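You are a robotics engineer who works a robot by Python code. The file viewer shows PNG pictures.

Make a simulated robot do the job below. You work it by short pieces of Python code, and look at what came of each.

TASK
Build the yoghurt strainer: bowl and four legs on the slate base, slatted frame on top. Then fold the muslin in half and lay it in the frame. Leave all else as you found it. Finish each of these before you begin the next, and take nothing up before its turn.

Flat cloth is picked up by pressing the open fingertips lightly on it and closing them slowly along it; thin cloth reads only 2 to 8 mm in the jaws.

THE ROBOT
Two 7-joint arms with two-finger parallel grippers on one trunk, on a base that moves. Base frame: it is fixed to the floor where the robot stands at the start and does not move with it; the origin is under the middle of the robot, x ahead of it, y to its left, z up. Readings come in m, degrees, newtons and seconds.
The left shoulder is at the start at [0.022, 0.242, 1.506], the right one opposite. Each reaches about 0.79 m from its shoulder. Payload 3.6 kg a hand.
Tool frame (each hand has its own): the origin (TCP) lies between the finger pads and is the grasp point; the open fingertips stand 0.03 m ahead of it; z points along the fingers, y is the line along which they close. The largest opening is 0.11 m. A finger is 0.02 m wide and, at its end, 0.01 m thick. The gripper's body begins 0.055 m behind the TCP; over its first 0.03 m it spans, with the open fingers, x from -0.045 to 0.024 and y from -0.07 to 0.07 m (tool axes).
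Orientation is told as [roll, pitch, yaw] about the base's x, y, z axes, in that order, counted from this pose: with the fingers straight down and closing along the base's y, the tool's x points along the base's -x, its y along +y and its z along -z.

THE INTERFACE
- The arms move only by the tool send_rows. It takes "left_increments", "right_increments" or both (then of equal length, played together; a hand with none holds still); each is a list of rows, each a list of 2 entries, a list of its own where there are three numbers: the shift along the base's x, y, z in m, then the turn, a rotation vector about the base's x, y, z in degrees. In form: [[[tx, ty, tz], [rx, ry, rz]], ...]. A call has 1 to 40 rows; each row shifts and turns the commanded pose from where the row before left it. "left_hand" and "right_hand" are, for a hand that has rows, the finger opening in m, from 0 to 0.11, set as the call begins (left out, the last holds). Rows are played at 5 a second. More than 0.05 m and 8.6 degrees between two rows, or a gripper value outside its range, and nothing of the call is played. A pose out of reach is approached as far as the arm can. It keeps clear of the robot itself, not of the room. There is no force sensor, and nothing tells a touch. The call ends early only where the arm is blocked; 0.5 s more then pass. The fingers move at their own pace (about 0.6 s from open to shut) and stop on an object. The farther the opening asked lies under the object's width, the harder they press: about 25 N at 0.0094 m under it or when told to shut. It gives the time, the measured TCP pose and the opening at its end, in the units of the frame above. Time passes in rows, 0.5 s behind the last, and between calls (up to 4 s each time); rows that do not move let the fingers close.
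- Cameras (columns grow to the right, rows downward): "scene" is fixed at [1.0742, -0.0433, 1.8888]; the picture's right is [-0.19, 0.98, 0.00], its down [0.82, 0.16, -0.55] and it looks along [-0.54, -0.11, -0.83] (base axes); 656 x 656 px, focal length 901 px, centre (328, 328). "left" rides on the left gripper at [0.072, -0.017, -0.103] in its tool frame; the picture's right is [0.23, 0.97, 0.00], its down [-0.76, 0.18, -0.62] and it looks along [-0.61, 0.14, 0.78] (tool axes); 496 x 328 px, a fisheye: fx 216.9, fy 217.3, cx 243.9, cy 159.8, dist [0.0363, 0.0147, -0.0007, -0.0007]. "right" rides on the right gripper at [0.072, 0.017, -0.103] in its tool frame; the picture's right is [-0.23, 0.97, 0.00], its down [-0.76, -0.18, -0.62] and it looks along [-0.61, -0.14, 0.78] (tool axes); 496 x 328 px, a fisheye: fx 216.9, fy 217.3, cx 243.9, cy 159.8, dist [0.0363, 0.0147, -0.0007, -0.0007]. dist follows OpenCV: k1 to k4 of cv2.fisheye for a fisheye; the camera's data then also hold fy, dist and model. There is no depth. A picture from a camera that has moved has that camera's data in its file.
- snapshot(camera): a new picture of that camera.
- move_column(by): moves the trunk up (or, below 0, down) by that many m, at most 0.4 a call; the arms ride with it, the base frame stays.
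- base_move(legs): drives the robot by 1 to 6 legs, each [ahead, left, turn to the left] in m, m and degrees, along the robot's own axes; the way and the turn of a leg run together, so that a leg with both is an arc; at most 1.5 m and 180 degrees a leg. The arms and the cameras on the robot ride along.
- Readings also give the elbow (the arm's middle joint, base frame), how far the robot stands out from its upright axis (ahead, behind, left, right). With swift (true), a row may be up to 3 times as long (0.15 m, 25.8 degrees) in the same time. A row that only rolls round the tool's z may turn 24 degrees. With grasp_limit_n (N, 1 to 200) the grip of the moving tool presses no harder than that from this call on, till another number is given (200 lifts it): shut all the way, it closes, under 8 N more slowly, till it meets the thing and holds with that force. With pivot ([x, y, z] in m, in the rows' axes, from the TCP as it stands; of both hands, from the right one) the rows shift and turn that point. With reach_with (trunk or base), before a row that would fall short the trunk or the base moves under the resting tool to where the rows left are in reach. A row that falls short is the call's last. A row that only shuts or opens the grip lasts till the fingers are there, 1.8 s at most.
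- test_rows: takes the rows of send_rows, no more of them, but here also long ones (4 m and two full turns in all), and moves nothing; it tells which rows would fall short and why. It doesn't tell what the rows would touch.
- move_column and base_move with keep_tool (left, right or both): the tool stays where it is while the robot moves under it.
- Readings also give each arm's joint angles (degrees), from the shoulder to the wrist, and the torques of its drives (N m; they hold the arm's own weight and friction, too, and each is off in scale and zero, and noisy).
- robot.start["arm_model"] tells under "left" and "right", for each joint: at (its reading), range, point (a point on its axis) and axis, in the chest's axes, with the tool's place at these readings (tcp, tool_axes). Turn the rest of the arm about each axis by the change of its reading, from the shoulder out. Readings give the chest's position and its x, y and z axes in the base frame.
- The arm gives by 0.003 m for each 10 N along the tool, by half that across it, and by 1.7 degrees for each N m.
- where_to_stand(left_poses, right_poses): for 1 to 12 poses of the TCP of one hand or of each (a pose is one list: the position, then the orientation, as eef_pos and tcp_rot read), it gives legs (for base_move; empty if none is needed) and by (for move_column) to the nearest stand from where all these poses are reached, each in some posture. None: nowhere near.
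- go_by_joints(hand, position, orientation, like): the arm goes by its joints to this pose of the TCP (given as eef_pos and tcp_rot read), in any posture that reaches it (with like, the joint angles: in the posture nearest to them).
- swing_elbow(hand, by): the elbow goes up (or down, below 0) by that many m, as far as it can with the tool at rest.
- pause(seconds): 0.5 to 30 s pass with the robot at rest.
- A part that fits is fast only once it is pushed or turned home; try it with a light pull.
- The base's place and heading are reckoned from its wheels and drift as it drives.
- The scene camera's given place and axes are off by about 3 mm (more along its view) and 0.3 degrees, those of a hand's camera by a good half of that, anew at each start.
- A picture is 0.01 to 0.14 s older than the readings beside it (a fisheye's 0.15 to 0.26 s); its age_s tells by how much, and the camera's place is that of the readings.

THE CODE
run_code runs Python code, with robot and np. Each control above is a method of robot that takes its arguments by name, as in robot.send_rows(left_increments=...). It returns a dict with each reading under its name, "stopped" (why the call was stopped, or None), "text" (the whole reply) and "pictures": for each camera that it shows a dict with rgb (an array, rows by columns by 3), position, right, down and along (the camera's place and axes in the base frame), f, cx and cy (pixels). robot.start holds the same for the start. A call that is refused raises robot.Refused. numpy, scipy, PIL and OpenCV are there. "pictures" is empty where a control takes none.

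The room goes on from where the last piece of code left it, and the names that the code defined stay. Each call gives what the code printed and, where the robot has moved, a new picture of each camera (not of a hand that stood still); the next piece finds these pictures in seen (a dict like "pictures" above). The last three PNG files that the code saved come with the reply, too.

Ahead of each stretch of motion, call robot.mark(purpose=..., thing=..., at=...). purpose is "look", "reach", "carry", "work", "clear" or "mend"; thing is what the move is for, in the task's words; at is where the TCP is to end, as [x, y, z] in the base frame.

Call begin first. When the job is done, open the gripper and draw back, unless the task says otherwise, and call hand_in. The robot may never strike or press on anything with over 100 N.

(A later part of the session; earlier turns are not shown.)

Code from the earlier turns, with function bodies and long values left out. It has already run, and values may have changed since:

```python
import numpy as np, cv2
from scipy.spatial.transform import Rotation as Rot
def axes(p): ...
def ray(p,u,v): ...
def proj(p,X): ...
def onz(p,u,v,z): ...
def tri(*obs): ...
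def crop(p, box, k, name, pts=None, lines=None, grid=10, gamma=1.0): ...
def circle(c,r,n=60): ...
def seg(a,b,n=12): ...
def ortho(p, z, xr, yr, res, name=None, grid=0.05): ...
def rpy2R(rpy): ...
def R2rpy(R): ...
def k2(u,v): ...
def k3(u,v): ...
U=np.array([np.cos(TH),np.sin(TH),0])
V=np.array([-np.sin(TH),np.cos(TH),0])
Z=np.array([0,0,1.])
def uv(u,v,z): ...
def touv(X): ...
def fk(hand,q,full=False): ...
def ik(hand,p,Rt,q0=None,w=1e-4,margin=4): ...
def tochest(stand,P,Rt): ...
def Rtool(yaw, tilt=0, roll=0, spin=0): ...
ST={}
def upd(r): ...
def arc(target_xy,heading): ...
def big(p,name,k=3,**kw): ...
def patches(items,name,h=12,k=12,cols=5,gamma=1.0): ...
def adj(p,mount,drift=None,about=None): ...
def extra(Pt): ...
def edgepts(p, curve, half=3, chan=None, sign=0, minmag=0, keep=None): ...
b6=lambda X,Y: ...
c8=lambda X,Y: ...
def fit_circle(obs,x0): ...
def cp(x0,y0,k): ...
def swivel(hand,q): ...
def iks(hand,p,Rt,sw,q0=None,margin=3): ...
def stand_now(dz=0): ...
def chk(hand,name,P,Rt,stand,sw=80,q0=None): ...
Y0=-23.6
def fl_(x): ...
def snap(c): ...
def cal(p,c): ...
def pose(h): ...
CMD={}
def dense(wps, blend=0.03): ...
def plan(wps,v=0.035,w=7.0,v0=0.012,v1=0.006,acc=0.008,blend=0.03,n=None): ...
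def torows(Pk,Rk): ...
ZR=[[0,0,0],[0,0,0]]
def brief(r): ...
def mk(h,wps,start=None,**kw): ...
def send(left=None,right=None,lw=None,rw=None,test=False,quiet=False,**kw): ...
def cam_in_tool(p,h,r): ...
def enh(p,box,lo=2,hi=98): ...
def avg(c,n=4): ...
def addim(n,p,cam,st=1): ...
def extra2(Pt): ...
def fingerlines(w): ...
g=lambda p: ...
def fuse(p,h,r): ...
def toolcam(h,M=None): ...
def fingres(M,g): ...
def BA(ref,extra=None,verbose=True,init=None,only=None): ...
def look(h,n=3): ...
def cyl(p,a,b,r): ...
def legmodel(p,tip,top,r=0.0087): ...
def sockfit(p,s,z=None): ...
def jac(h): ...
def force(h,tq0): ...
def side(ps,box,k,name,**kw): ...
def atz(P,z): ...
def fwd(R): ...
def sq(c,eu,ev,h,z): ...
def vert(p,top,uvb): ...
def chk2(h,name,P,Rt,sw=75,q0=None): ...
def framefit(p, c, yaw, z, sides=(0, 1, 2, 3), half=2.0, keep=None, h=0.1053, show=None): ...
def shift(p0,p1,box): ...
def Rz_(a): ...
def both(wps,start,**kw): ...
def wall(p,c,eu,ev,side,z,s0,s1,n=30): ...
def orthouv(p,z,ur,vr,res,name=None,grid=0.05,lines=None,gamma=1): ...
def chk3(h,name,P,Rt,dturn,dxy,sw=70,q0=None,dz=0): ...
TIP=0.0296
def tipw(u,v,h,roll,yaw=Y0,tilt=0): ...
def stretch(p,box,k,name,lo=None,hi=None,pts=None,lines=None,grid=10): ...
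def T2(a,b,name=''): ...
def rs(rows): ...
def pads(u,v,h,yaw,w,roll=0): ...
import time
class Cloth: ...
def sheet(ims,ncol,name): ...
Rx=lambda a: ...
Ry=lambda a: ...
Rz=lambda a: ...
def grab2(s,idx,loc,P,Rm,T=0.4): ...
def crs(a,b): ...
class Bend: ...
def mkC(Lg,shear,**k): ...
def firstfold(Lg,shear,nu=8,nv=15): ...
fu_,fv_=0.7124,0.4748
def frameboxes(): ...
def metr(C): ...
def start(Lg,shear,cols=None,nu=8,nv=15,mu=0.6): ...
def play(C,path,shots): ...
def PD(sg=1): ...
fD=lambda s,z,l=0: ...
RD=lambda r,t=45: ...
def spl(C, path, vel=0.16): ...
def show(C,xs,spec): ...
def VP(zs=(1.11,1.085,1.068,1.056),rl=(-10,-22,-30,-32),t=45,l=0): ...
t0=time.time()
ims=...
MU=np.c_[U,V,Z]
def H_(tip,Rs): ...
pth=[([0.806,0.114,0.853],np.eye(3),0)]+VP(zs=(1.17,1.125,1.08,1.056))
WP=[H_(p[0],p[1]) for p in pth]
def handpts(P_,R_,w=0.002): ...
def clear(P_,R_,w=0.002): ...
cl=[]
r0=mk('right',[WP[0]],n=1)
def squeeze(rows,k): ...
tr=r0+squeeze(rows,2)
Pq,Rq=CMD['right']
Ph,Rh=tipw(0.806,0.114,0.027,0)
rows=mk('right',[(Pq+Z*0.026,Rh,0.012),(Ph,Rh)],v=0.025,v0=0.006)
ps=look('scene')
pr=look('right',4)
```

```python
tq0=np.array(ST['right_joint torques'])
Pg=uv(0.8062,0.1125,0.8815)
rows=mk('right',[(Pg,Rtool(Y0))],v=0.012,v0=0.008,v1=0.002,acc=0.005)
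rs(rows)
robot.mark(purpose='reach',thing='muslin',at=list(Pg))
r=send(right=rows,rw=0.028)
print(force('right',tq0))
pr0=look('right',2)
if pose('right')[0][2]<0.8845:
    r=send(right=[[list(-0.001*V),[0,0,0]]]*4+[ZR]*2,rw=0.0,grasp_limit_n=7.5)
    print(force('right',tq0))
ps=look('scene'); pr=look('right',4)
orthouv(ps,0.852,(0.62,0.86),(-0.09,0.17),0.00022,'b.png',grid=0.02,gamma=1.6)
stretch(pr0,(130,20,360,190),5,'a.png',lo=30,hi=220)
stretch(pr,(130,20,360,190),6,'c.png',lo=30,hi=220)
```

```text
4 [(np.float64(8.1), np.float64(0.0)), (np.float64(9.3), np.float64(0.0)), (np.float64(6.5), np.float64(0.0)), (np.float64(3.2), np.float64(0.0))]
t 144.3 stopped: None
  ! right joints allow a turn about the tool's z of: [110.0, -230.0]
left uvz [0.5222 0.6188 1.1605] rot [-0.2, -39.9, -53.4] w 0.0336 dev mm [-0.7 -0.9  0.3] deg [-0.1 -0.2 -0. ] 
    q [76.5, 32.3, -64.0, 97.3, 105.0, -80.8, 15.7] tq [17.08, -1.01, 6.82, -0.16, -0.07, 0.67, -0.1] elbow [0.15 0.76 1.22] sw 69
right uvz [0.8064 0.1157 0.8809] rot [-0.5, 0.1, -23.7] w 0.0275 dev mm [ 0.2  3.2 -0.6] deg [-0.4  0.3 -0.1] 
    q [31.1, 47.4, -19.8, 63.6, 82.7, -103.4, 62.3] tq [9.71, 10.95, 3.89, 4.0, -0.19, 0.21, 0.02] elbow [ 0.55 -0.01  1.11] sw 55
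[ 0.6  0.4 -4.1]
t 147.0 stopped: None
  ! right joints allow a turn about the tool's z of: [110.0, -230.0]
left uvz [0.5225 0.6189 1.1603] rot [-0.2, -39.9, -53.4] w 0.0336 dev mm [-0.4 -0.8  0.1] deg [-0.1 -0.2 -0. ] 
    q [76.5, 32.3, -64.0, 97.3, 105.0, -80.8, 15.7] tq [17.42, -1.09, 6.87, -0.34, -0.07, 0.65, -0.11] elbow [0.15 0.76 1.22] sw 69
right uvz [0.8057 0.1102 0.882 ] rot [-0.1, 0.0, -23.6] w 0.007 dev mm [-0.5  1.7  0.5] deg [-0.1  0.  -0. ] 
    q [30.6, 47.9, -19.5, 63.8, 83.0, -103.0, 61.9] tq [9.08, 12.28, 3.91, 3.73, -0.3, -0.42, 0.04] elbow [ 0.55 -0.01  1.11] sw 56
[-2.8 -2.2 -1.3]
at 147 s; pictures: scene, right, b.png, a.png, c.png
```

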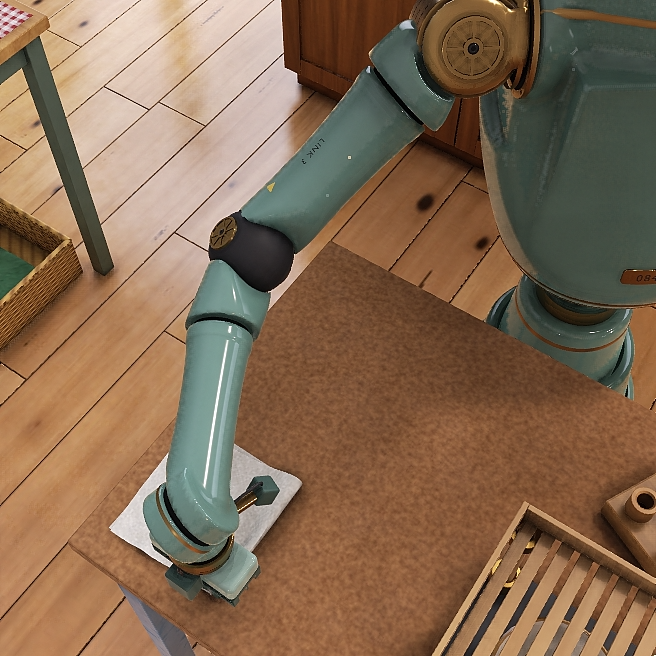

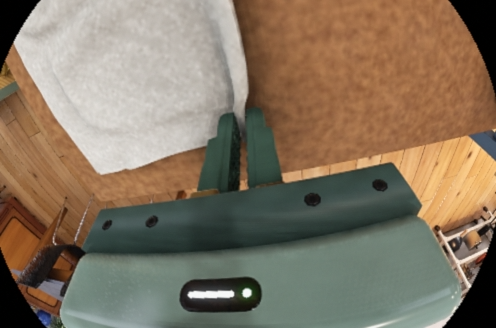

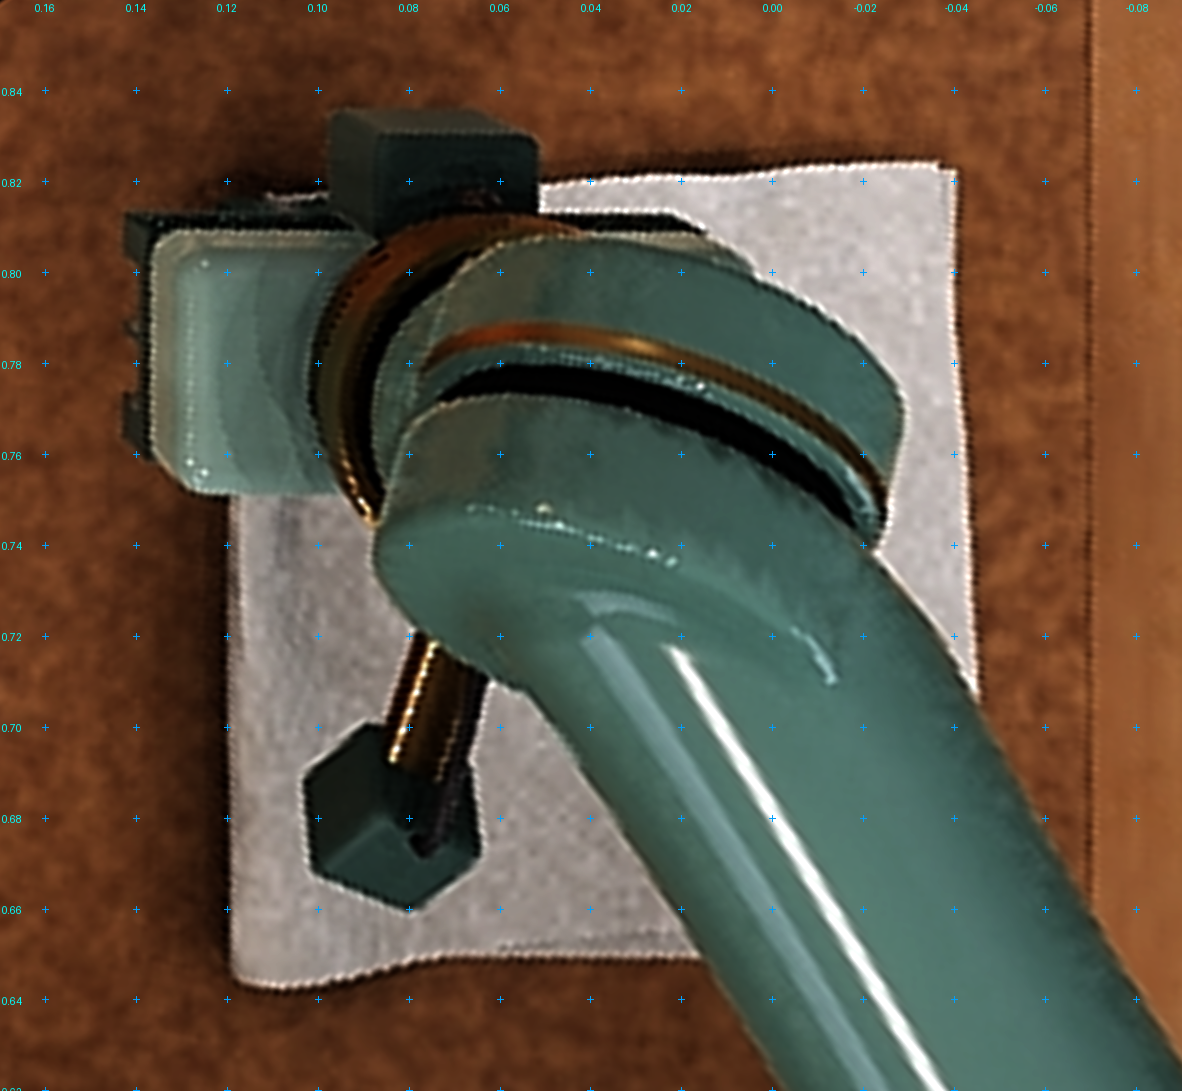

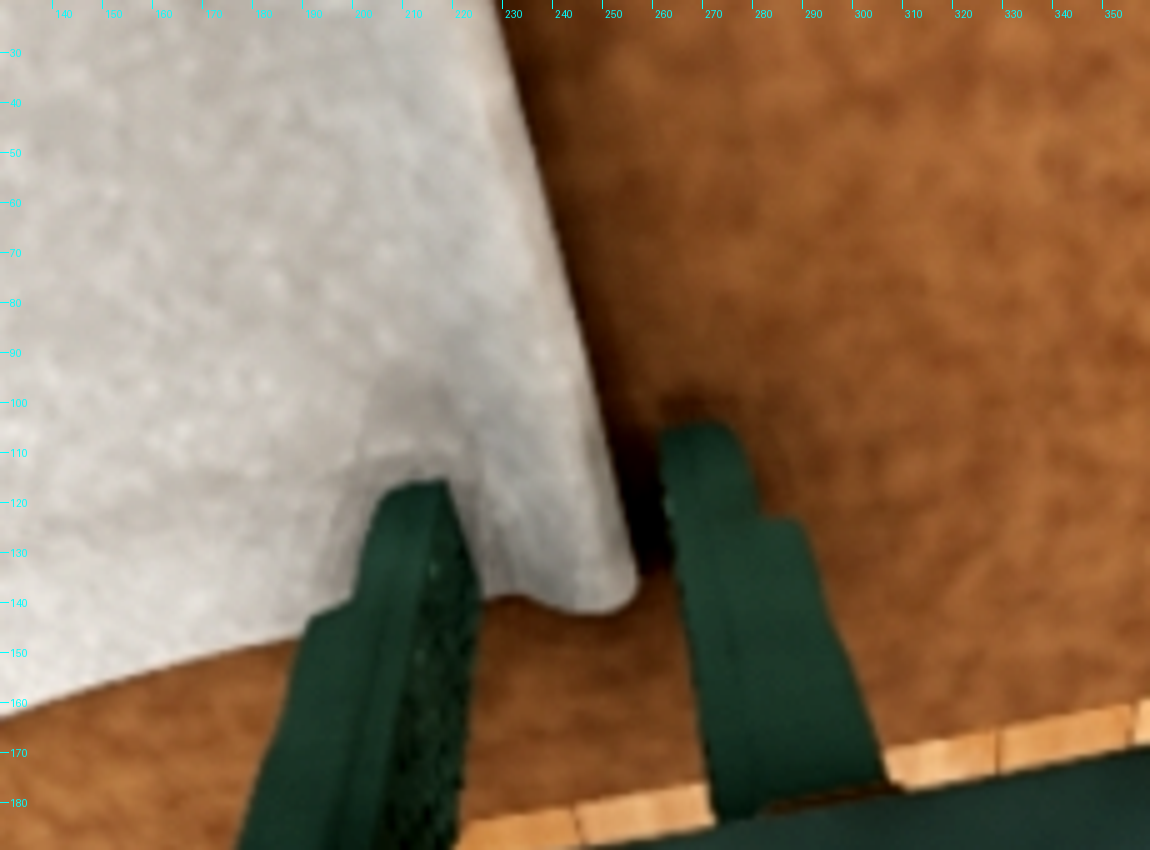

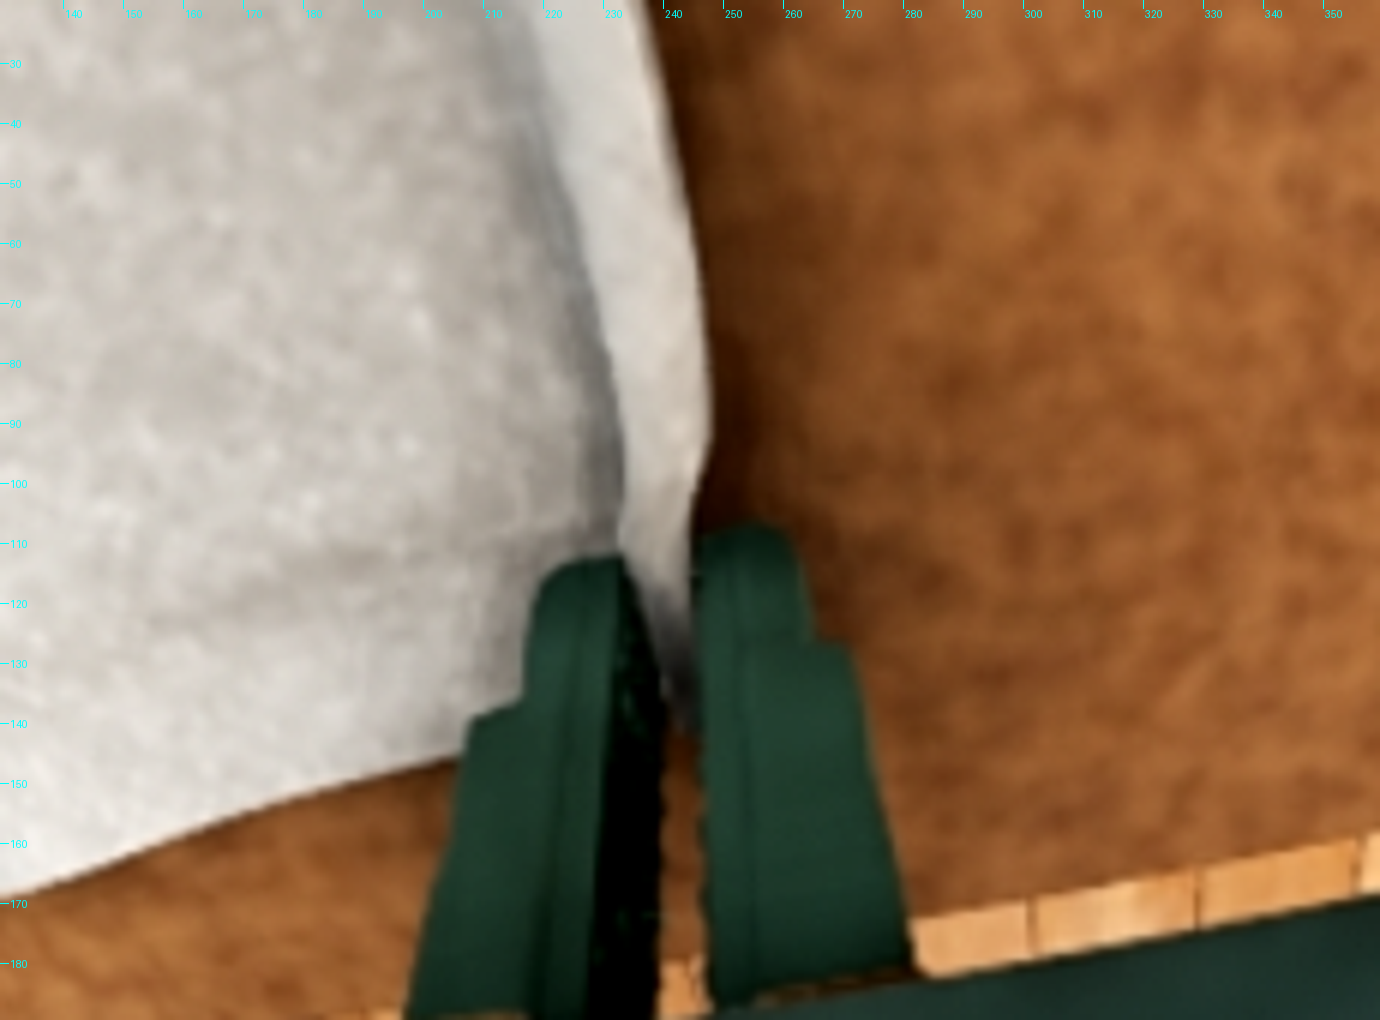

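```python
r=send(right=[ZR]*2,rw=0.0,grasp_limit_n=20,quiet=True)
w=[v for k,v in ST.items() if 'right' in k and ('width' in k or 'opening' in k)]
print({k:v for k,v in ST.items() if 'right' in k and np.isscalar(v)})
pr=look('right',2); stretch(pr,(130,20,360,190),5,'a.png',lo=30,hi=220)
pth=VP(zs=(1.17,1.125,1.08,1.062))
pth[0]=([0.803,0.112,0.92],Ry(-15),0.6)
pth[2]=([0.852,0.275,1.18],RD(0),0.8)
WP=[H_(p[0],p[1]) for p in pth]
rowsR=mk('right',[(a,b,0.04) for a,b in WP[:3]],v=0.03,w=6,v0=0.006,v1=0.006,acc=0.006)
Pl,Rl=CMD['left']
rowsL=mk('left',[(uv(0.51,0.69,1.22),Rl)],n=len(rowsR))
rs(rowsR)
send(left=rowsL,right=rowsR,test=True)
```

```text
{'right_width': 0.0067}
17 [(np.float64(7.9), np.float64(1.7)), (np.float64(13.0), np.float64(2.9)), (np.float64(18.2), np.float64(4.0)), (np.float64(25.4), np.float64(4.9)), (np.float64(22.8), np.float64(5.4)), (np.float64(24.4), np.float64(5.8)), (np.float64(25.9), np.float64(5.8)), (np.float64(25.9), np.float64(5.8)), (np.float64(26.9), np.float64(5.8)), (np.float64(28.8), np.float64(5.3)), (np.float64(29.1), np.float64(5.0)), (np.float64(29.2), np.float64(4.9)), (np.float64(29.1), np.float64(4.9)), (np.float64(25.7), np.float64(4.3)), (np.float64(20.0), np.float64(3.4)), (np.float64(14.3), np.float64(2.4)), (np.float64(8.7), np.float64(1.5))]
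every row is in reach
at 148 s; pictures: scene, a.png
```

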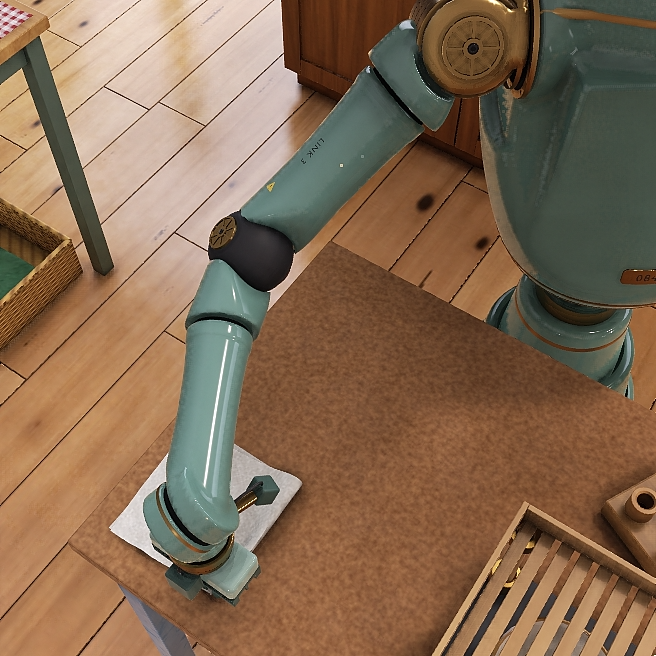

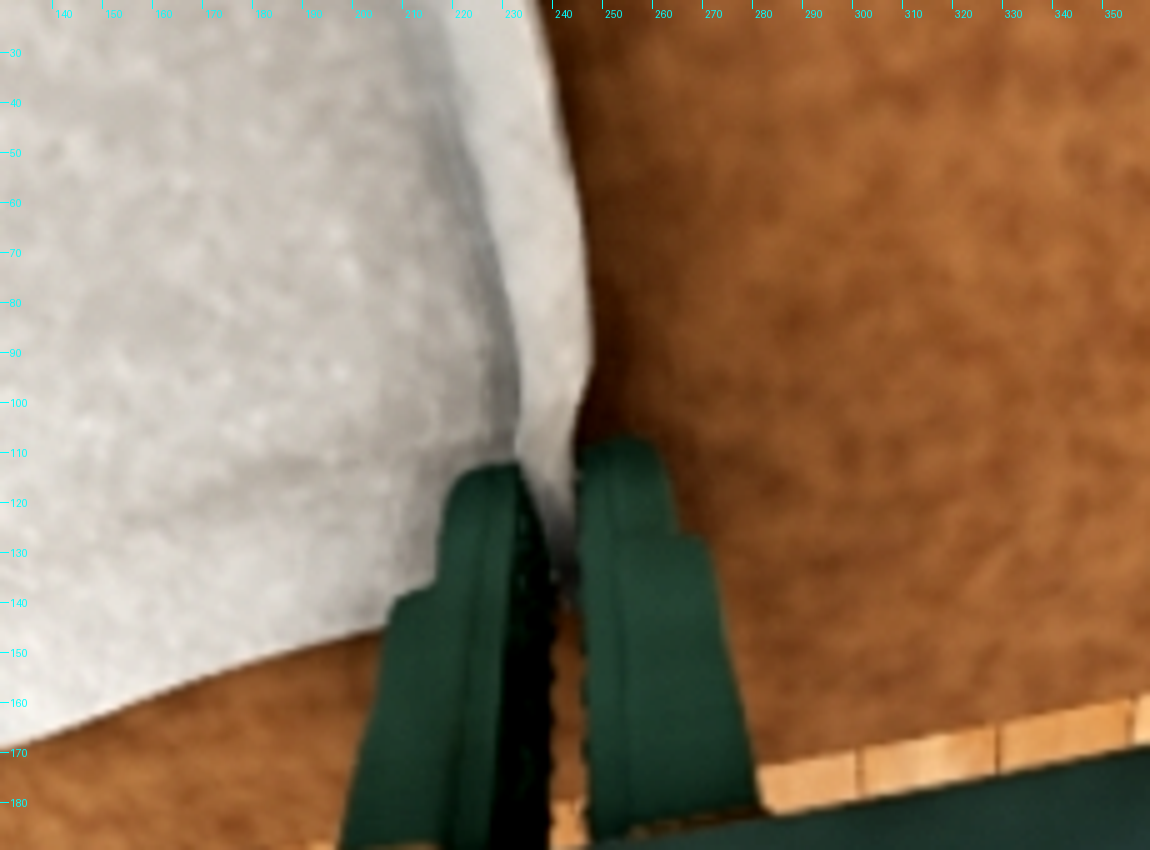

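```python
rowsR=mk('right',[WP[0]],v=0.022,w=6,v0=0.006,v1=0.012,acc=0.006)
rs(rowsR)
robot.mark(purpose='carry',thing='muslin',at=list(WP[-1][0]))
r=send(right=rowsR)
ps=look('scene'); pr=look('right',3); pl=look('left',3)
big(pr,'c.png')
crop(ps,(90,420,330,656),5,'a.png',gamma=1.3)
crop(pl,(60,20,180,130),8,'b.png',gamma=1.3)
```

```text
5 [(np.float64(7.7), np.float64(1.7)), (np.float64(12.4), np.float64(2.7)), (np.float64(17.2), np.float64(3.8)), (np.float64(17.7), np.float64(3.9)), (np.float64(13.0), np.float64(2.9))]
t 149.0 stopped: None
  ! right joints allow a turn about the tool's z of: [100.0, -250.0]
left uvz [0.5228 0.6185 1.1603] rot [-0.2, -39.9, -53.4] w 0.0336 dev mm [-0.1 -1.2  0.1] deg [-0.1 -0.2 -0. ] 
    q [76.5, 32.3, -63.9, 97.3, 105.1, -80.8, 15.8] tq [17.65, -0.75, 6.75, -0.01, -0.11, 0.64, -0.07] elbow [0.15 0.76 1.22] sw 69
right uvz [0.7967 0.1137 0.9488] rot [-0.2, -14.9, -23.7] w 0.006 dev mm [1.4 1.7 0.2] deg [-0.1  0.2 -0.2] 
    q [17.3, 57.7, -13.0, 91.0, 78.5, -99.2, 75.7] tq [9.05, 13.01, 5.76, 3.97, -0.14, 0.15, -0.02] elbow [ 0.52 -0.07  1.14] sw 63
at 149 s; pictures: scene, right, c.png, a.png, b.png
```

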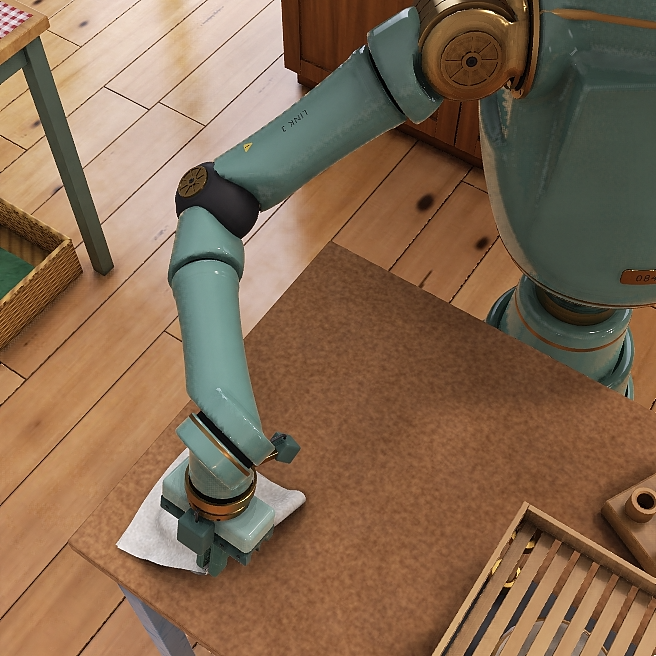

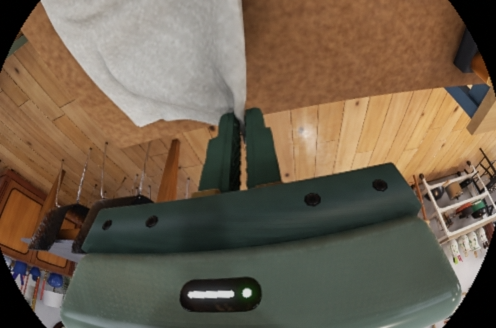

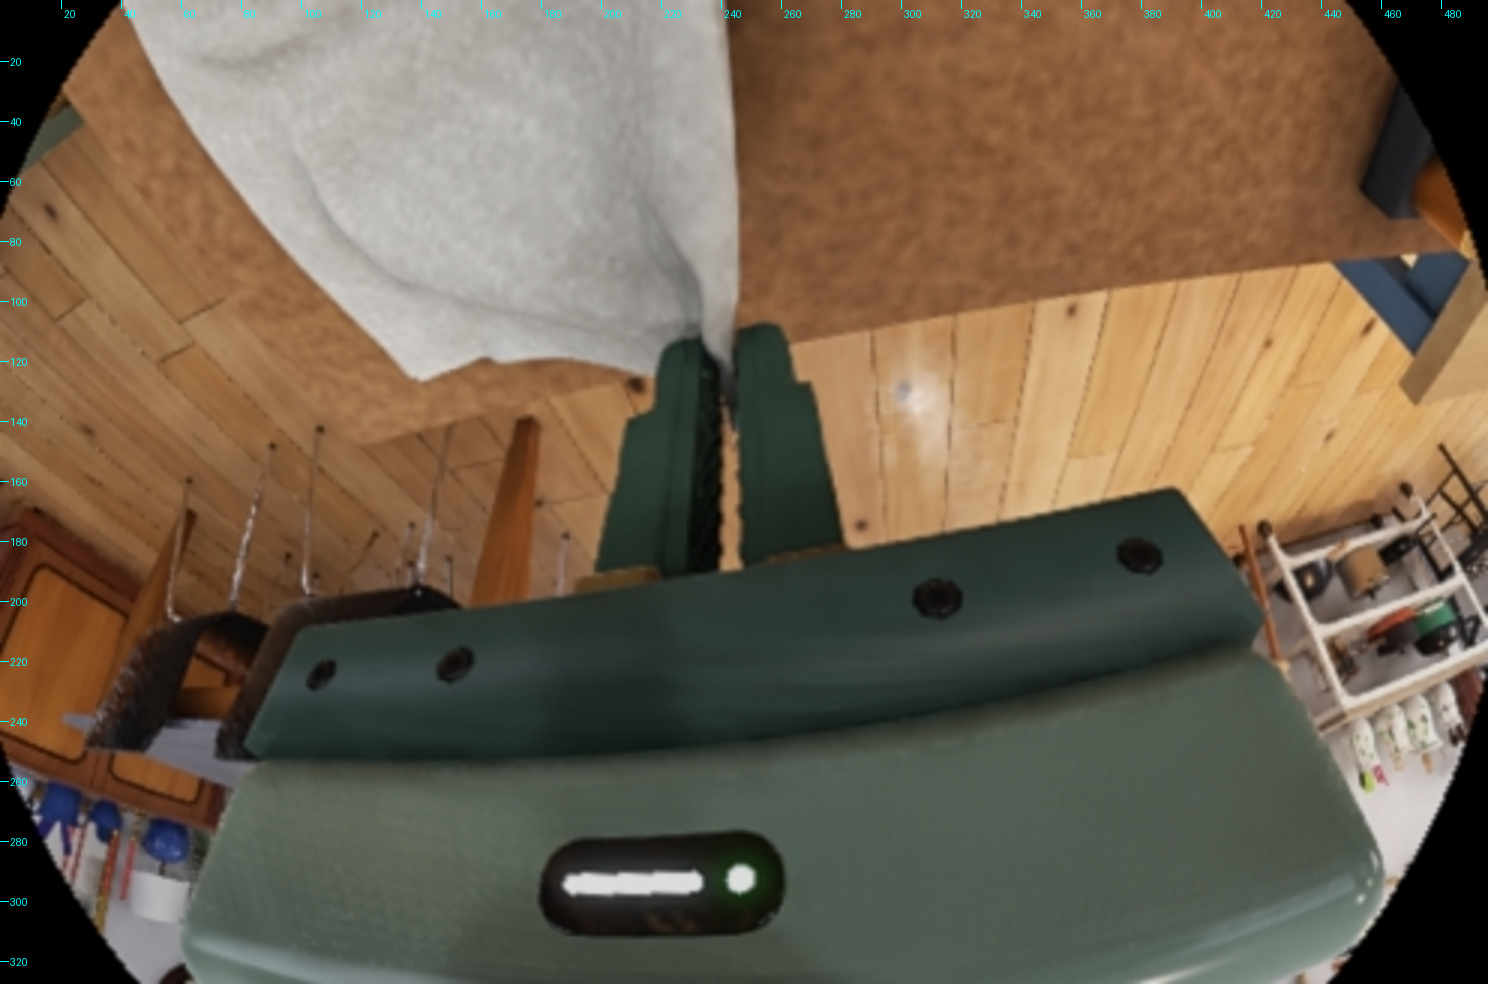

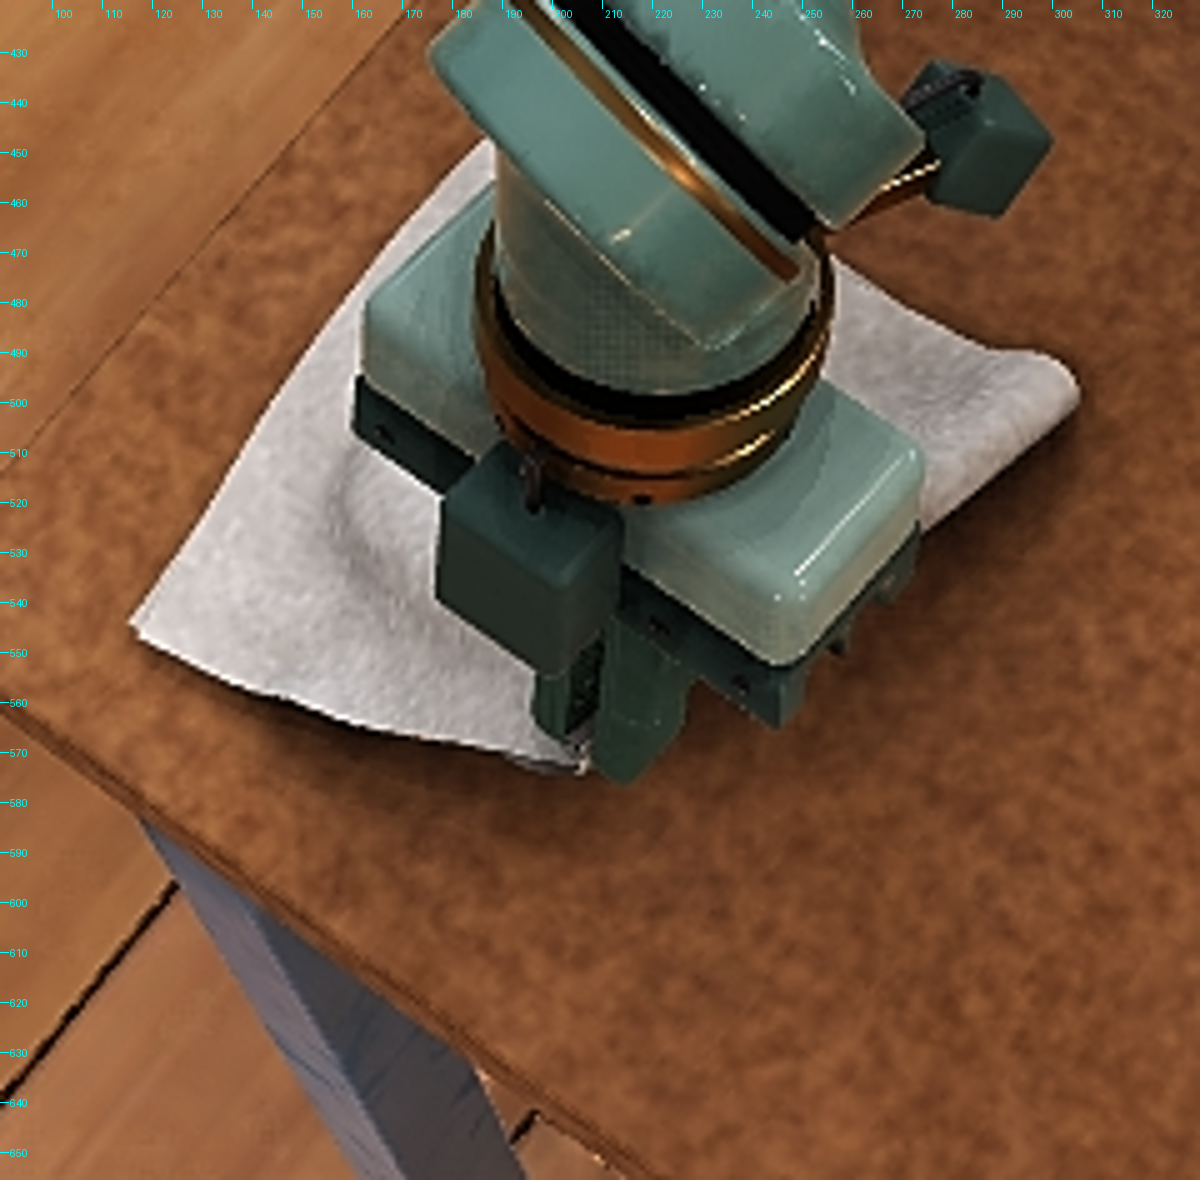

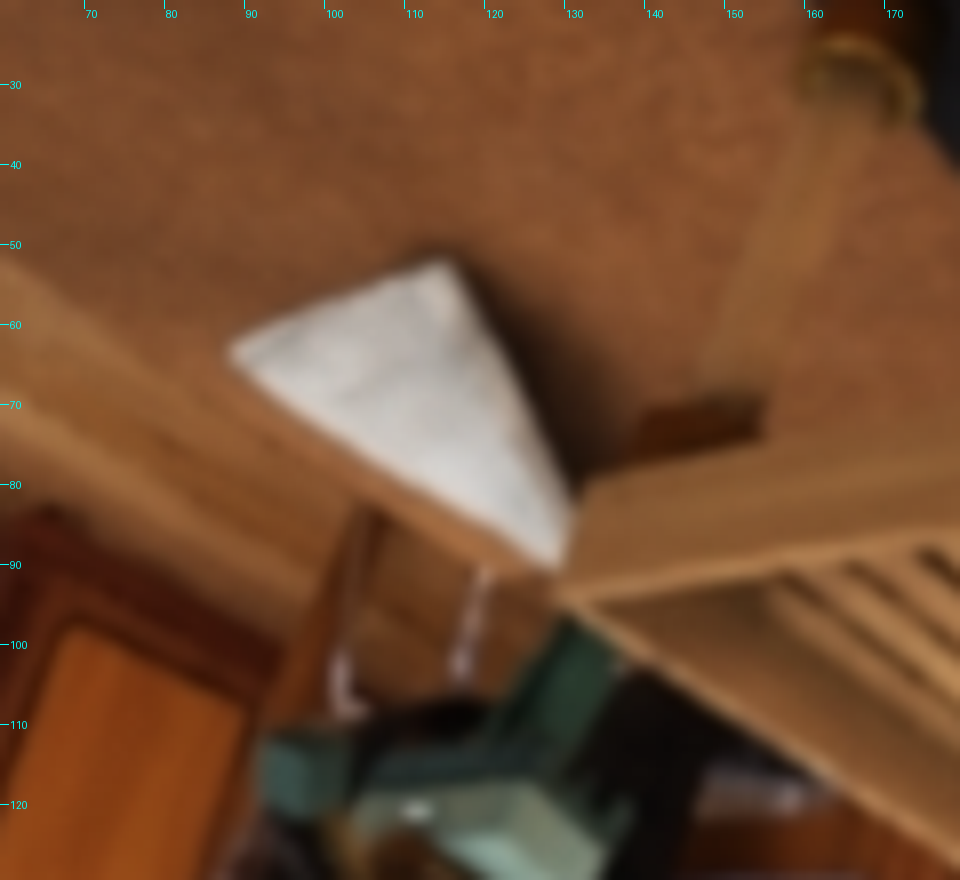

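```python
pth[2]=([0.838,0.285,1.18],RD(0),0.8)
WP=[H_(p[0],p[1]) for p in pth]
rowsR=mk('right',[(a,b,0.04) for a,b in WP[1:3]],v=0.028,w=6,v0=0.012,v1=0.004,acc=0.005)
Pl,Rl=CMD['left']
rowsL=mk('left',[(uv(0.51,0.69,1.22),Rl)],n=len(rowsR))
rs(rowsR)
robot.mark(purpose='carry',thing='muslin',at=list(WP[-1][0]))
r=send(left=rowsL,right=rowsR)
ps=look('scene'); pr=look('right',3); pl=look('left',3); S60,R60,L60=ps,pr,pl
big(pr,'c.png')
big(pl,'b.png')
```

```text
15 [(np.float64(13.0), np.float64(2.9)), (np.float64(17.3), np.float64(3.9)), (np.float64(21.6), np.float64(4.9)), (np.float64(25.0), np.float64(5.6)), (np.float64(25.4), np.float64(5.7)), (np.float64(26.4), np.float64(5.6)), (np.float64(26.5), np.float64(5.0)), (np.float64(26.6), np.float64(4.5)), (np.float64(26.6), np.float64(4.4)), (np.float64(26.6), np.float64(4.4)), (np.float64(24.1), np.float64(4.0)), (np.float64(19.6), np.float64(3.2)), (np.float64(15.1), np.float64(2.5)), (np.float64(10.6), np.float64(1.7)), (np.float64(6.1), np.float64(1.0))]
t 152.8 stopped: None
  ! left joints allow a turn about the tool's z of: [190.0, -200.0]
  ! right joints allow a turn about the tool's z of: [130.0, -210.0]
left uvz [0.5091 0.6885 1.219 ] rot [-0.2, -39.9, -53.4] w 0.0336 dev mm [-0.9 -1.5 -1. ] deg [-0.1 -0.2 -0. ] 
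    q [82.9, 36.3, -60.2, 88.7, 118.5, -89.1, 8.4] tq [17.86, -1.09, 6.52, -0.48, 0.03, 0.66, -0.08] elbow [0.14 0.77 1.26] sw 67
right uvz [0.8231 0.2721 1.2014] rot [-0.3, -45.0, 21.6] w 0.006 dev mm [-0.1  1.9  0.5] deg [-0.2 -0.1 -0. ] 
    q [47.6, 56.8, -17.3, 102.0, 87.5, -95.5, 41.8] tq [11.57, 9.31, 6.03, 3.63, -0.13, 0.63, 0.04] elbow [ 0.58 -0.02  1.19] sw 50
at 155 s; pictures: scene, right, left, c.png, b.png
```

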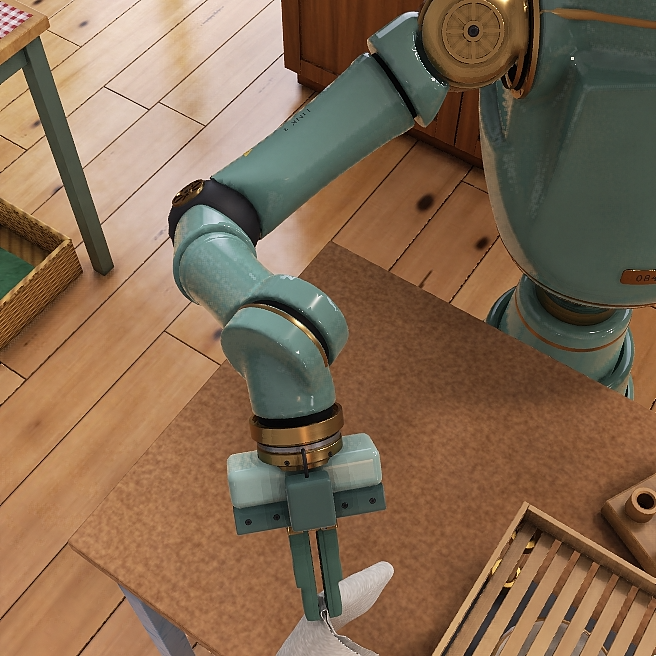

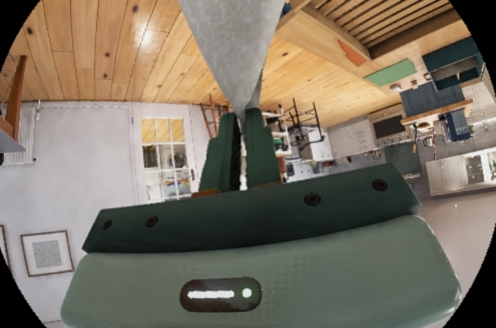

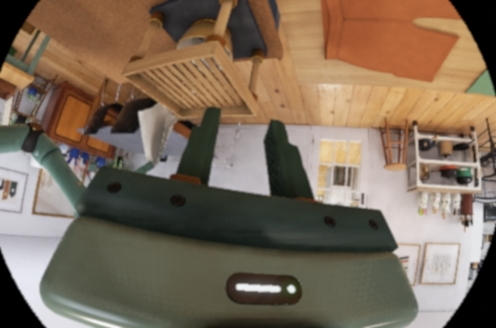

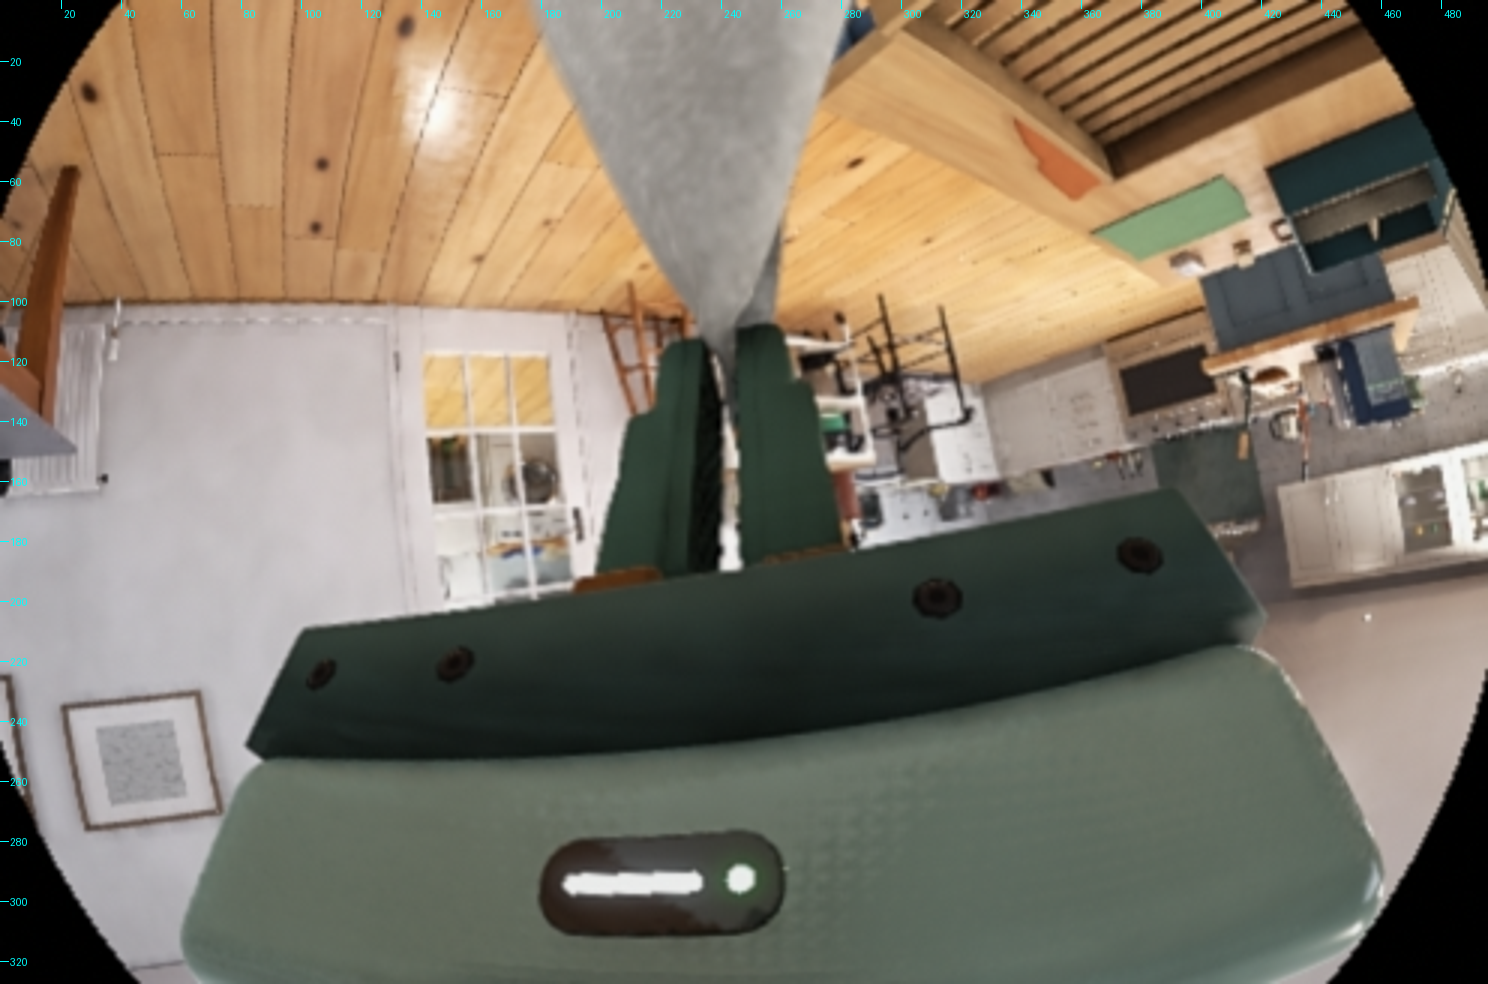

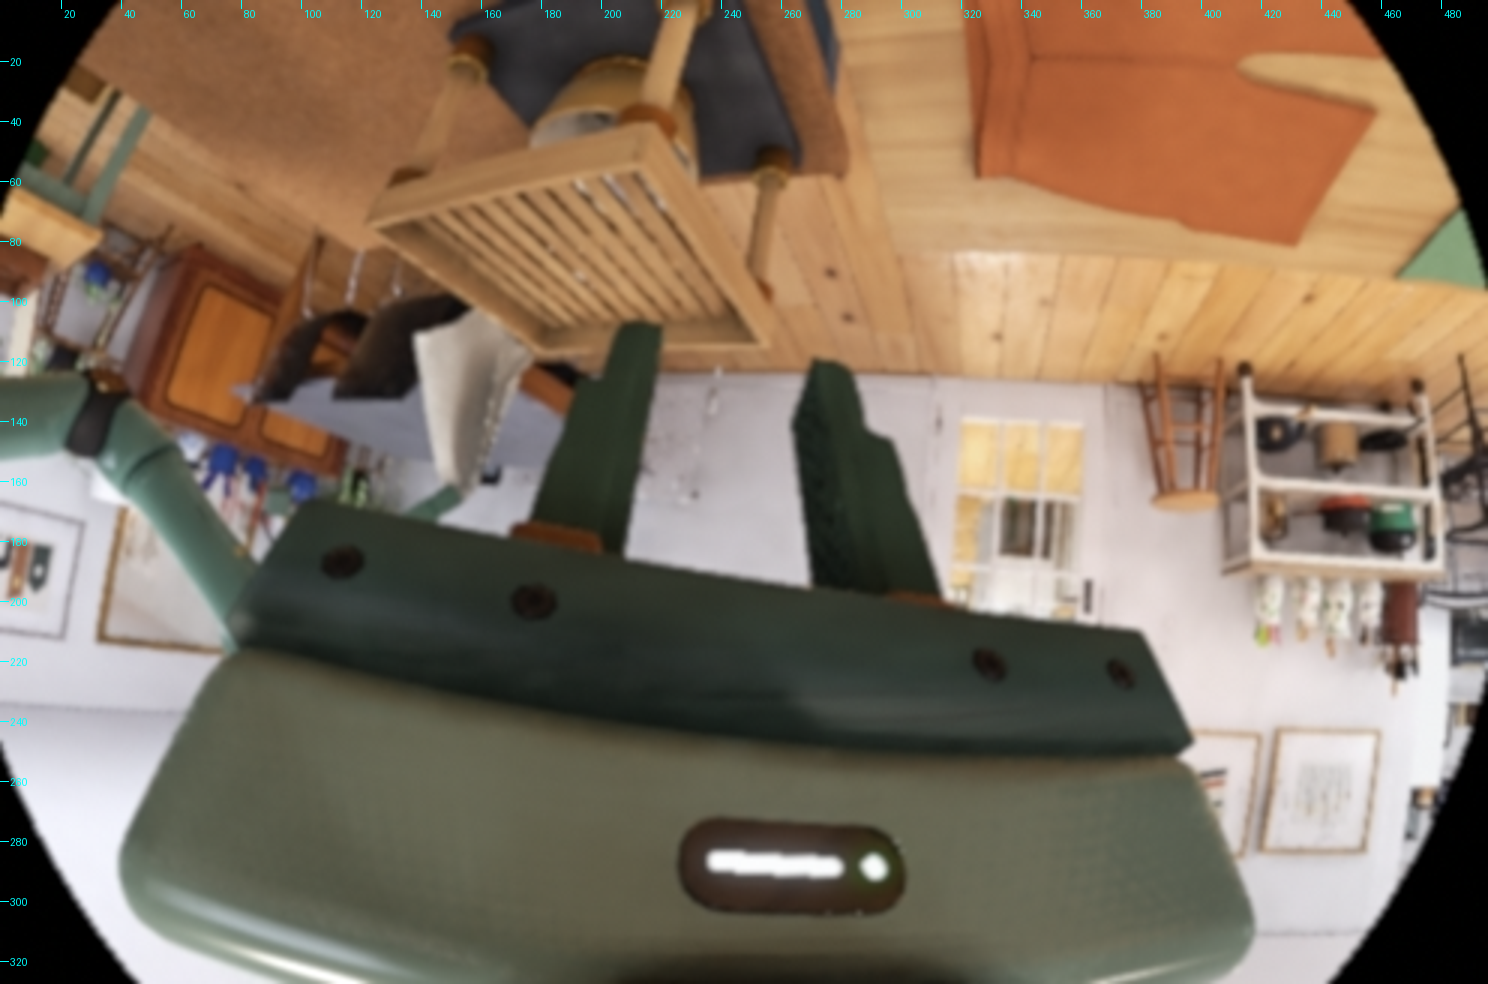

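```python
X=tri((S60,392,566),(L60,138.5,111)); X=X[0] if isinstance(X,tuple) else X
tip=pose('right')[0]+pose('right')[1][:,2]*TIP
print('tip',touv(tip),'wing1',touv(X),np.linalg.norm(X-tip),proj(S60,X[None]),proj(L60,X[None]))
for z in (1.0,1.01,1.02,1.03,1.04,1.05):
    Y=onz(L60,177,117,z); print(z,touv(Y).round(3),round(np.linalg.norm(Y-tip),3))
FSn=uv(fu_,fv_,1.049)
sqr=lambda h,z:np.array([uv(fu_+a*h,fv_+b*h,z) for a,b in[(-1,-1),(1,-1),(1,1),(-1,1),(-1,-1)]])
def dens(L,n=12): return np.concatenate([np.linspace(a,b,n) for a,b in zip(L[:-1],L[1:])])
crop(L60,(100,20,280,190),7,'b.png',lines=[dens(sqr(0.108,1.049))],pts=[tip])
crop(S60,(250,480,656,656),4,'a.png',lines=[dens(sqr(0.108,1.049))],pts=[tip])
crop(R60,(250,0,480,110),6,'c.png',lines=[dens(sqr(0.108,1.049))])
```

```text
tip [0.838  0.2868 1.1805] wing1 [0.7383 0.2929 1.0621] 0.15482710664225824 [[391.6802 564.1796]] [[139.1353 110.9725]]
1.0 [0.916 0.27  1.   ] 0.197
1.01 [0.895 0.288 1.01 ] 0.18
1.02 [0.875 0.307 1.02 ] 0.166
1.03 [0.854 0.325 1.03 ] 0.156
1.04 [0.833 0.344 1.04 ] 0.152
1.05 [0.813 0.362 1.05 ] 0.153
at 155 s; pictures: b.png, a.png, c.png
```

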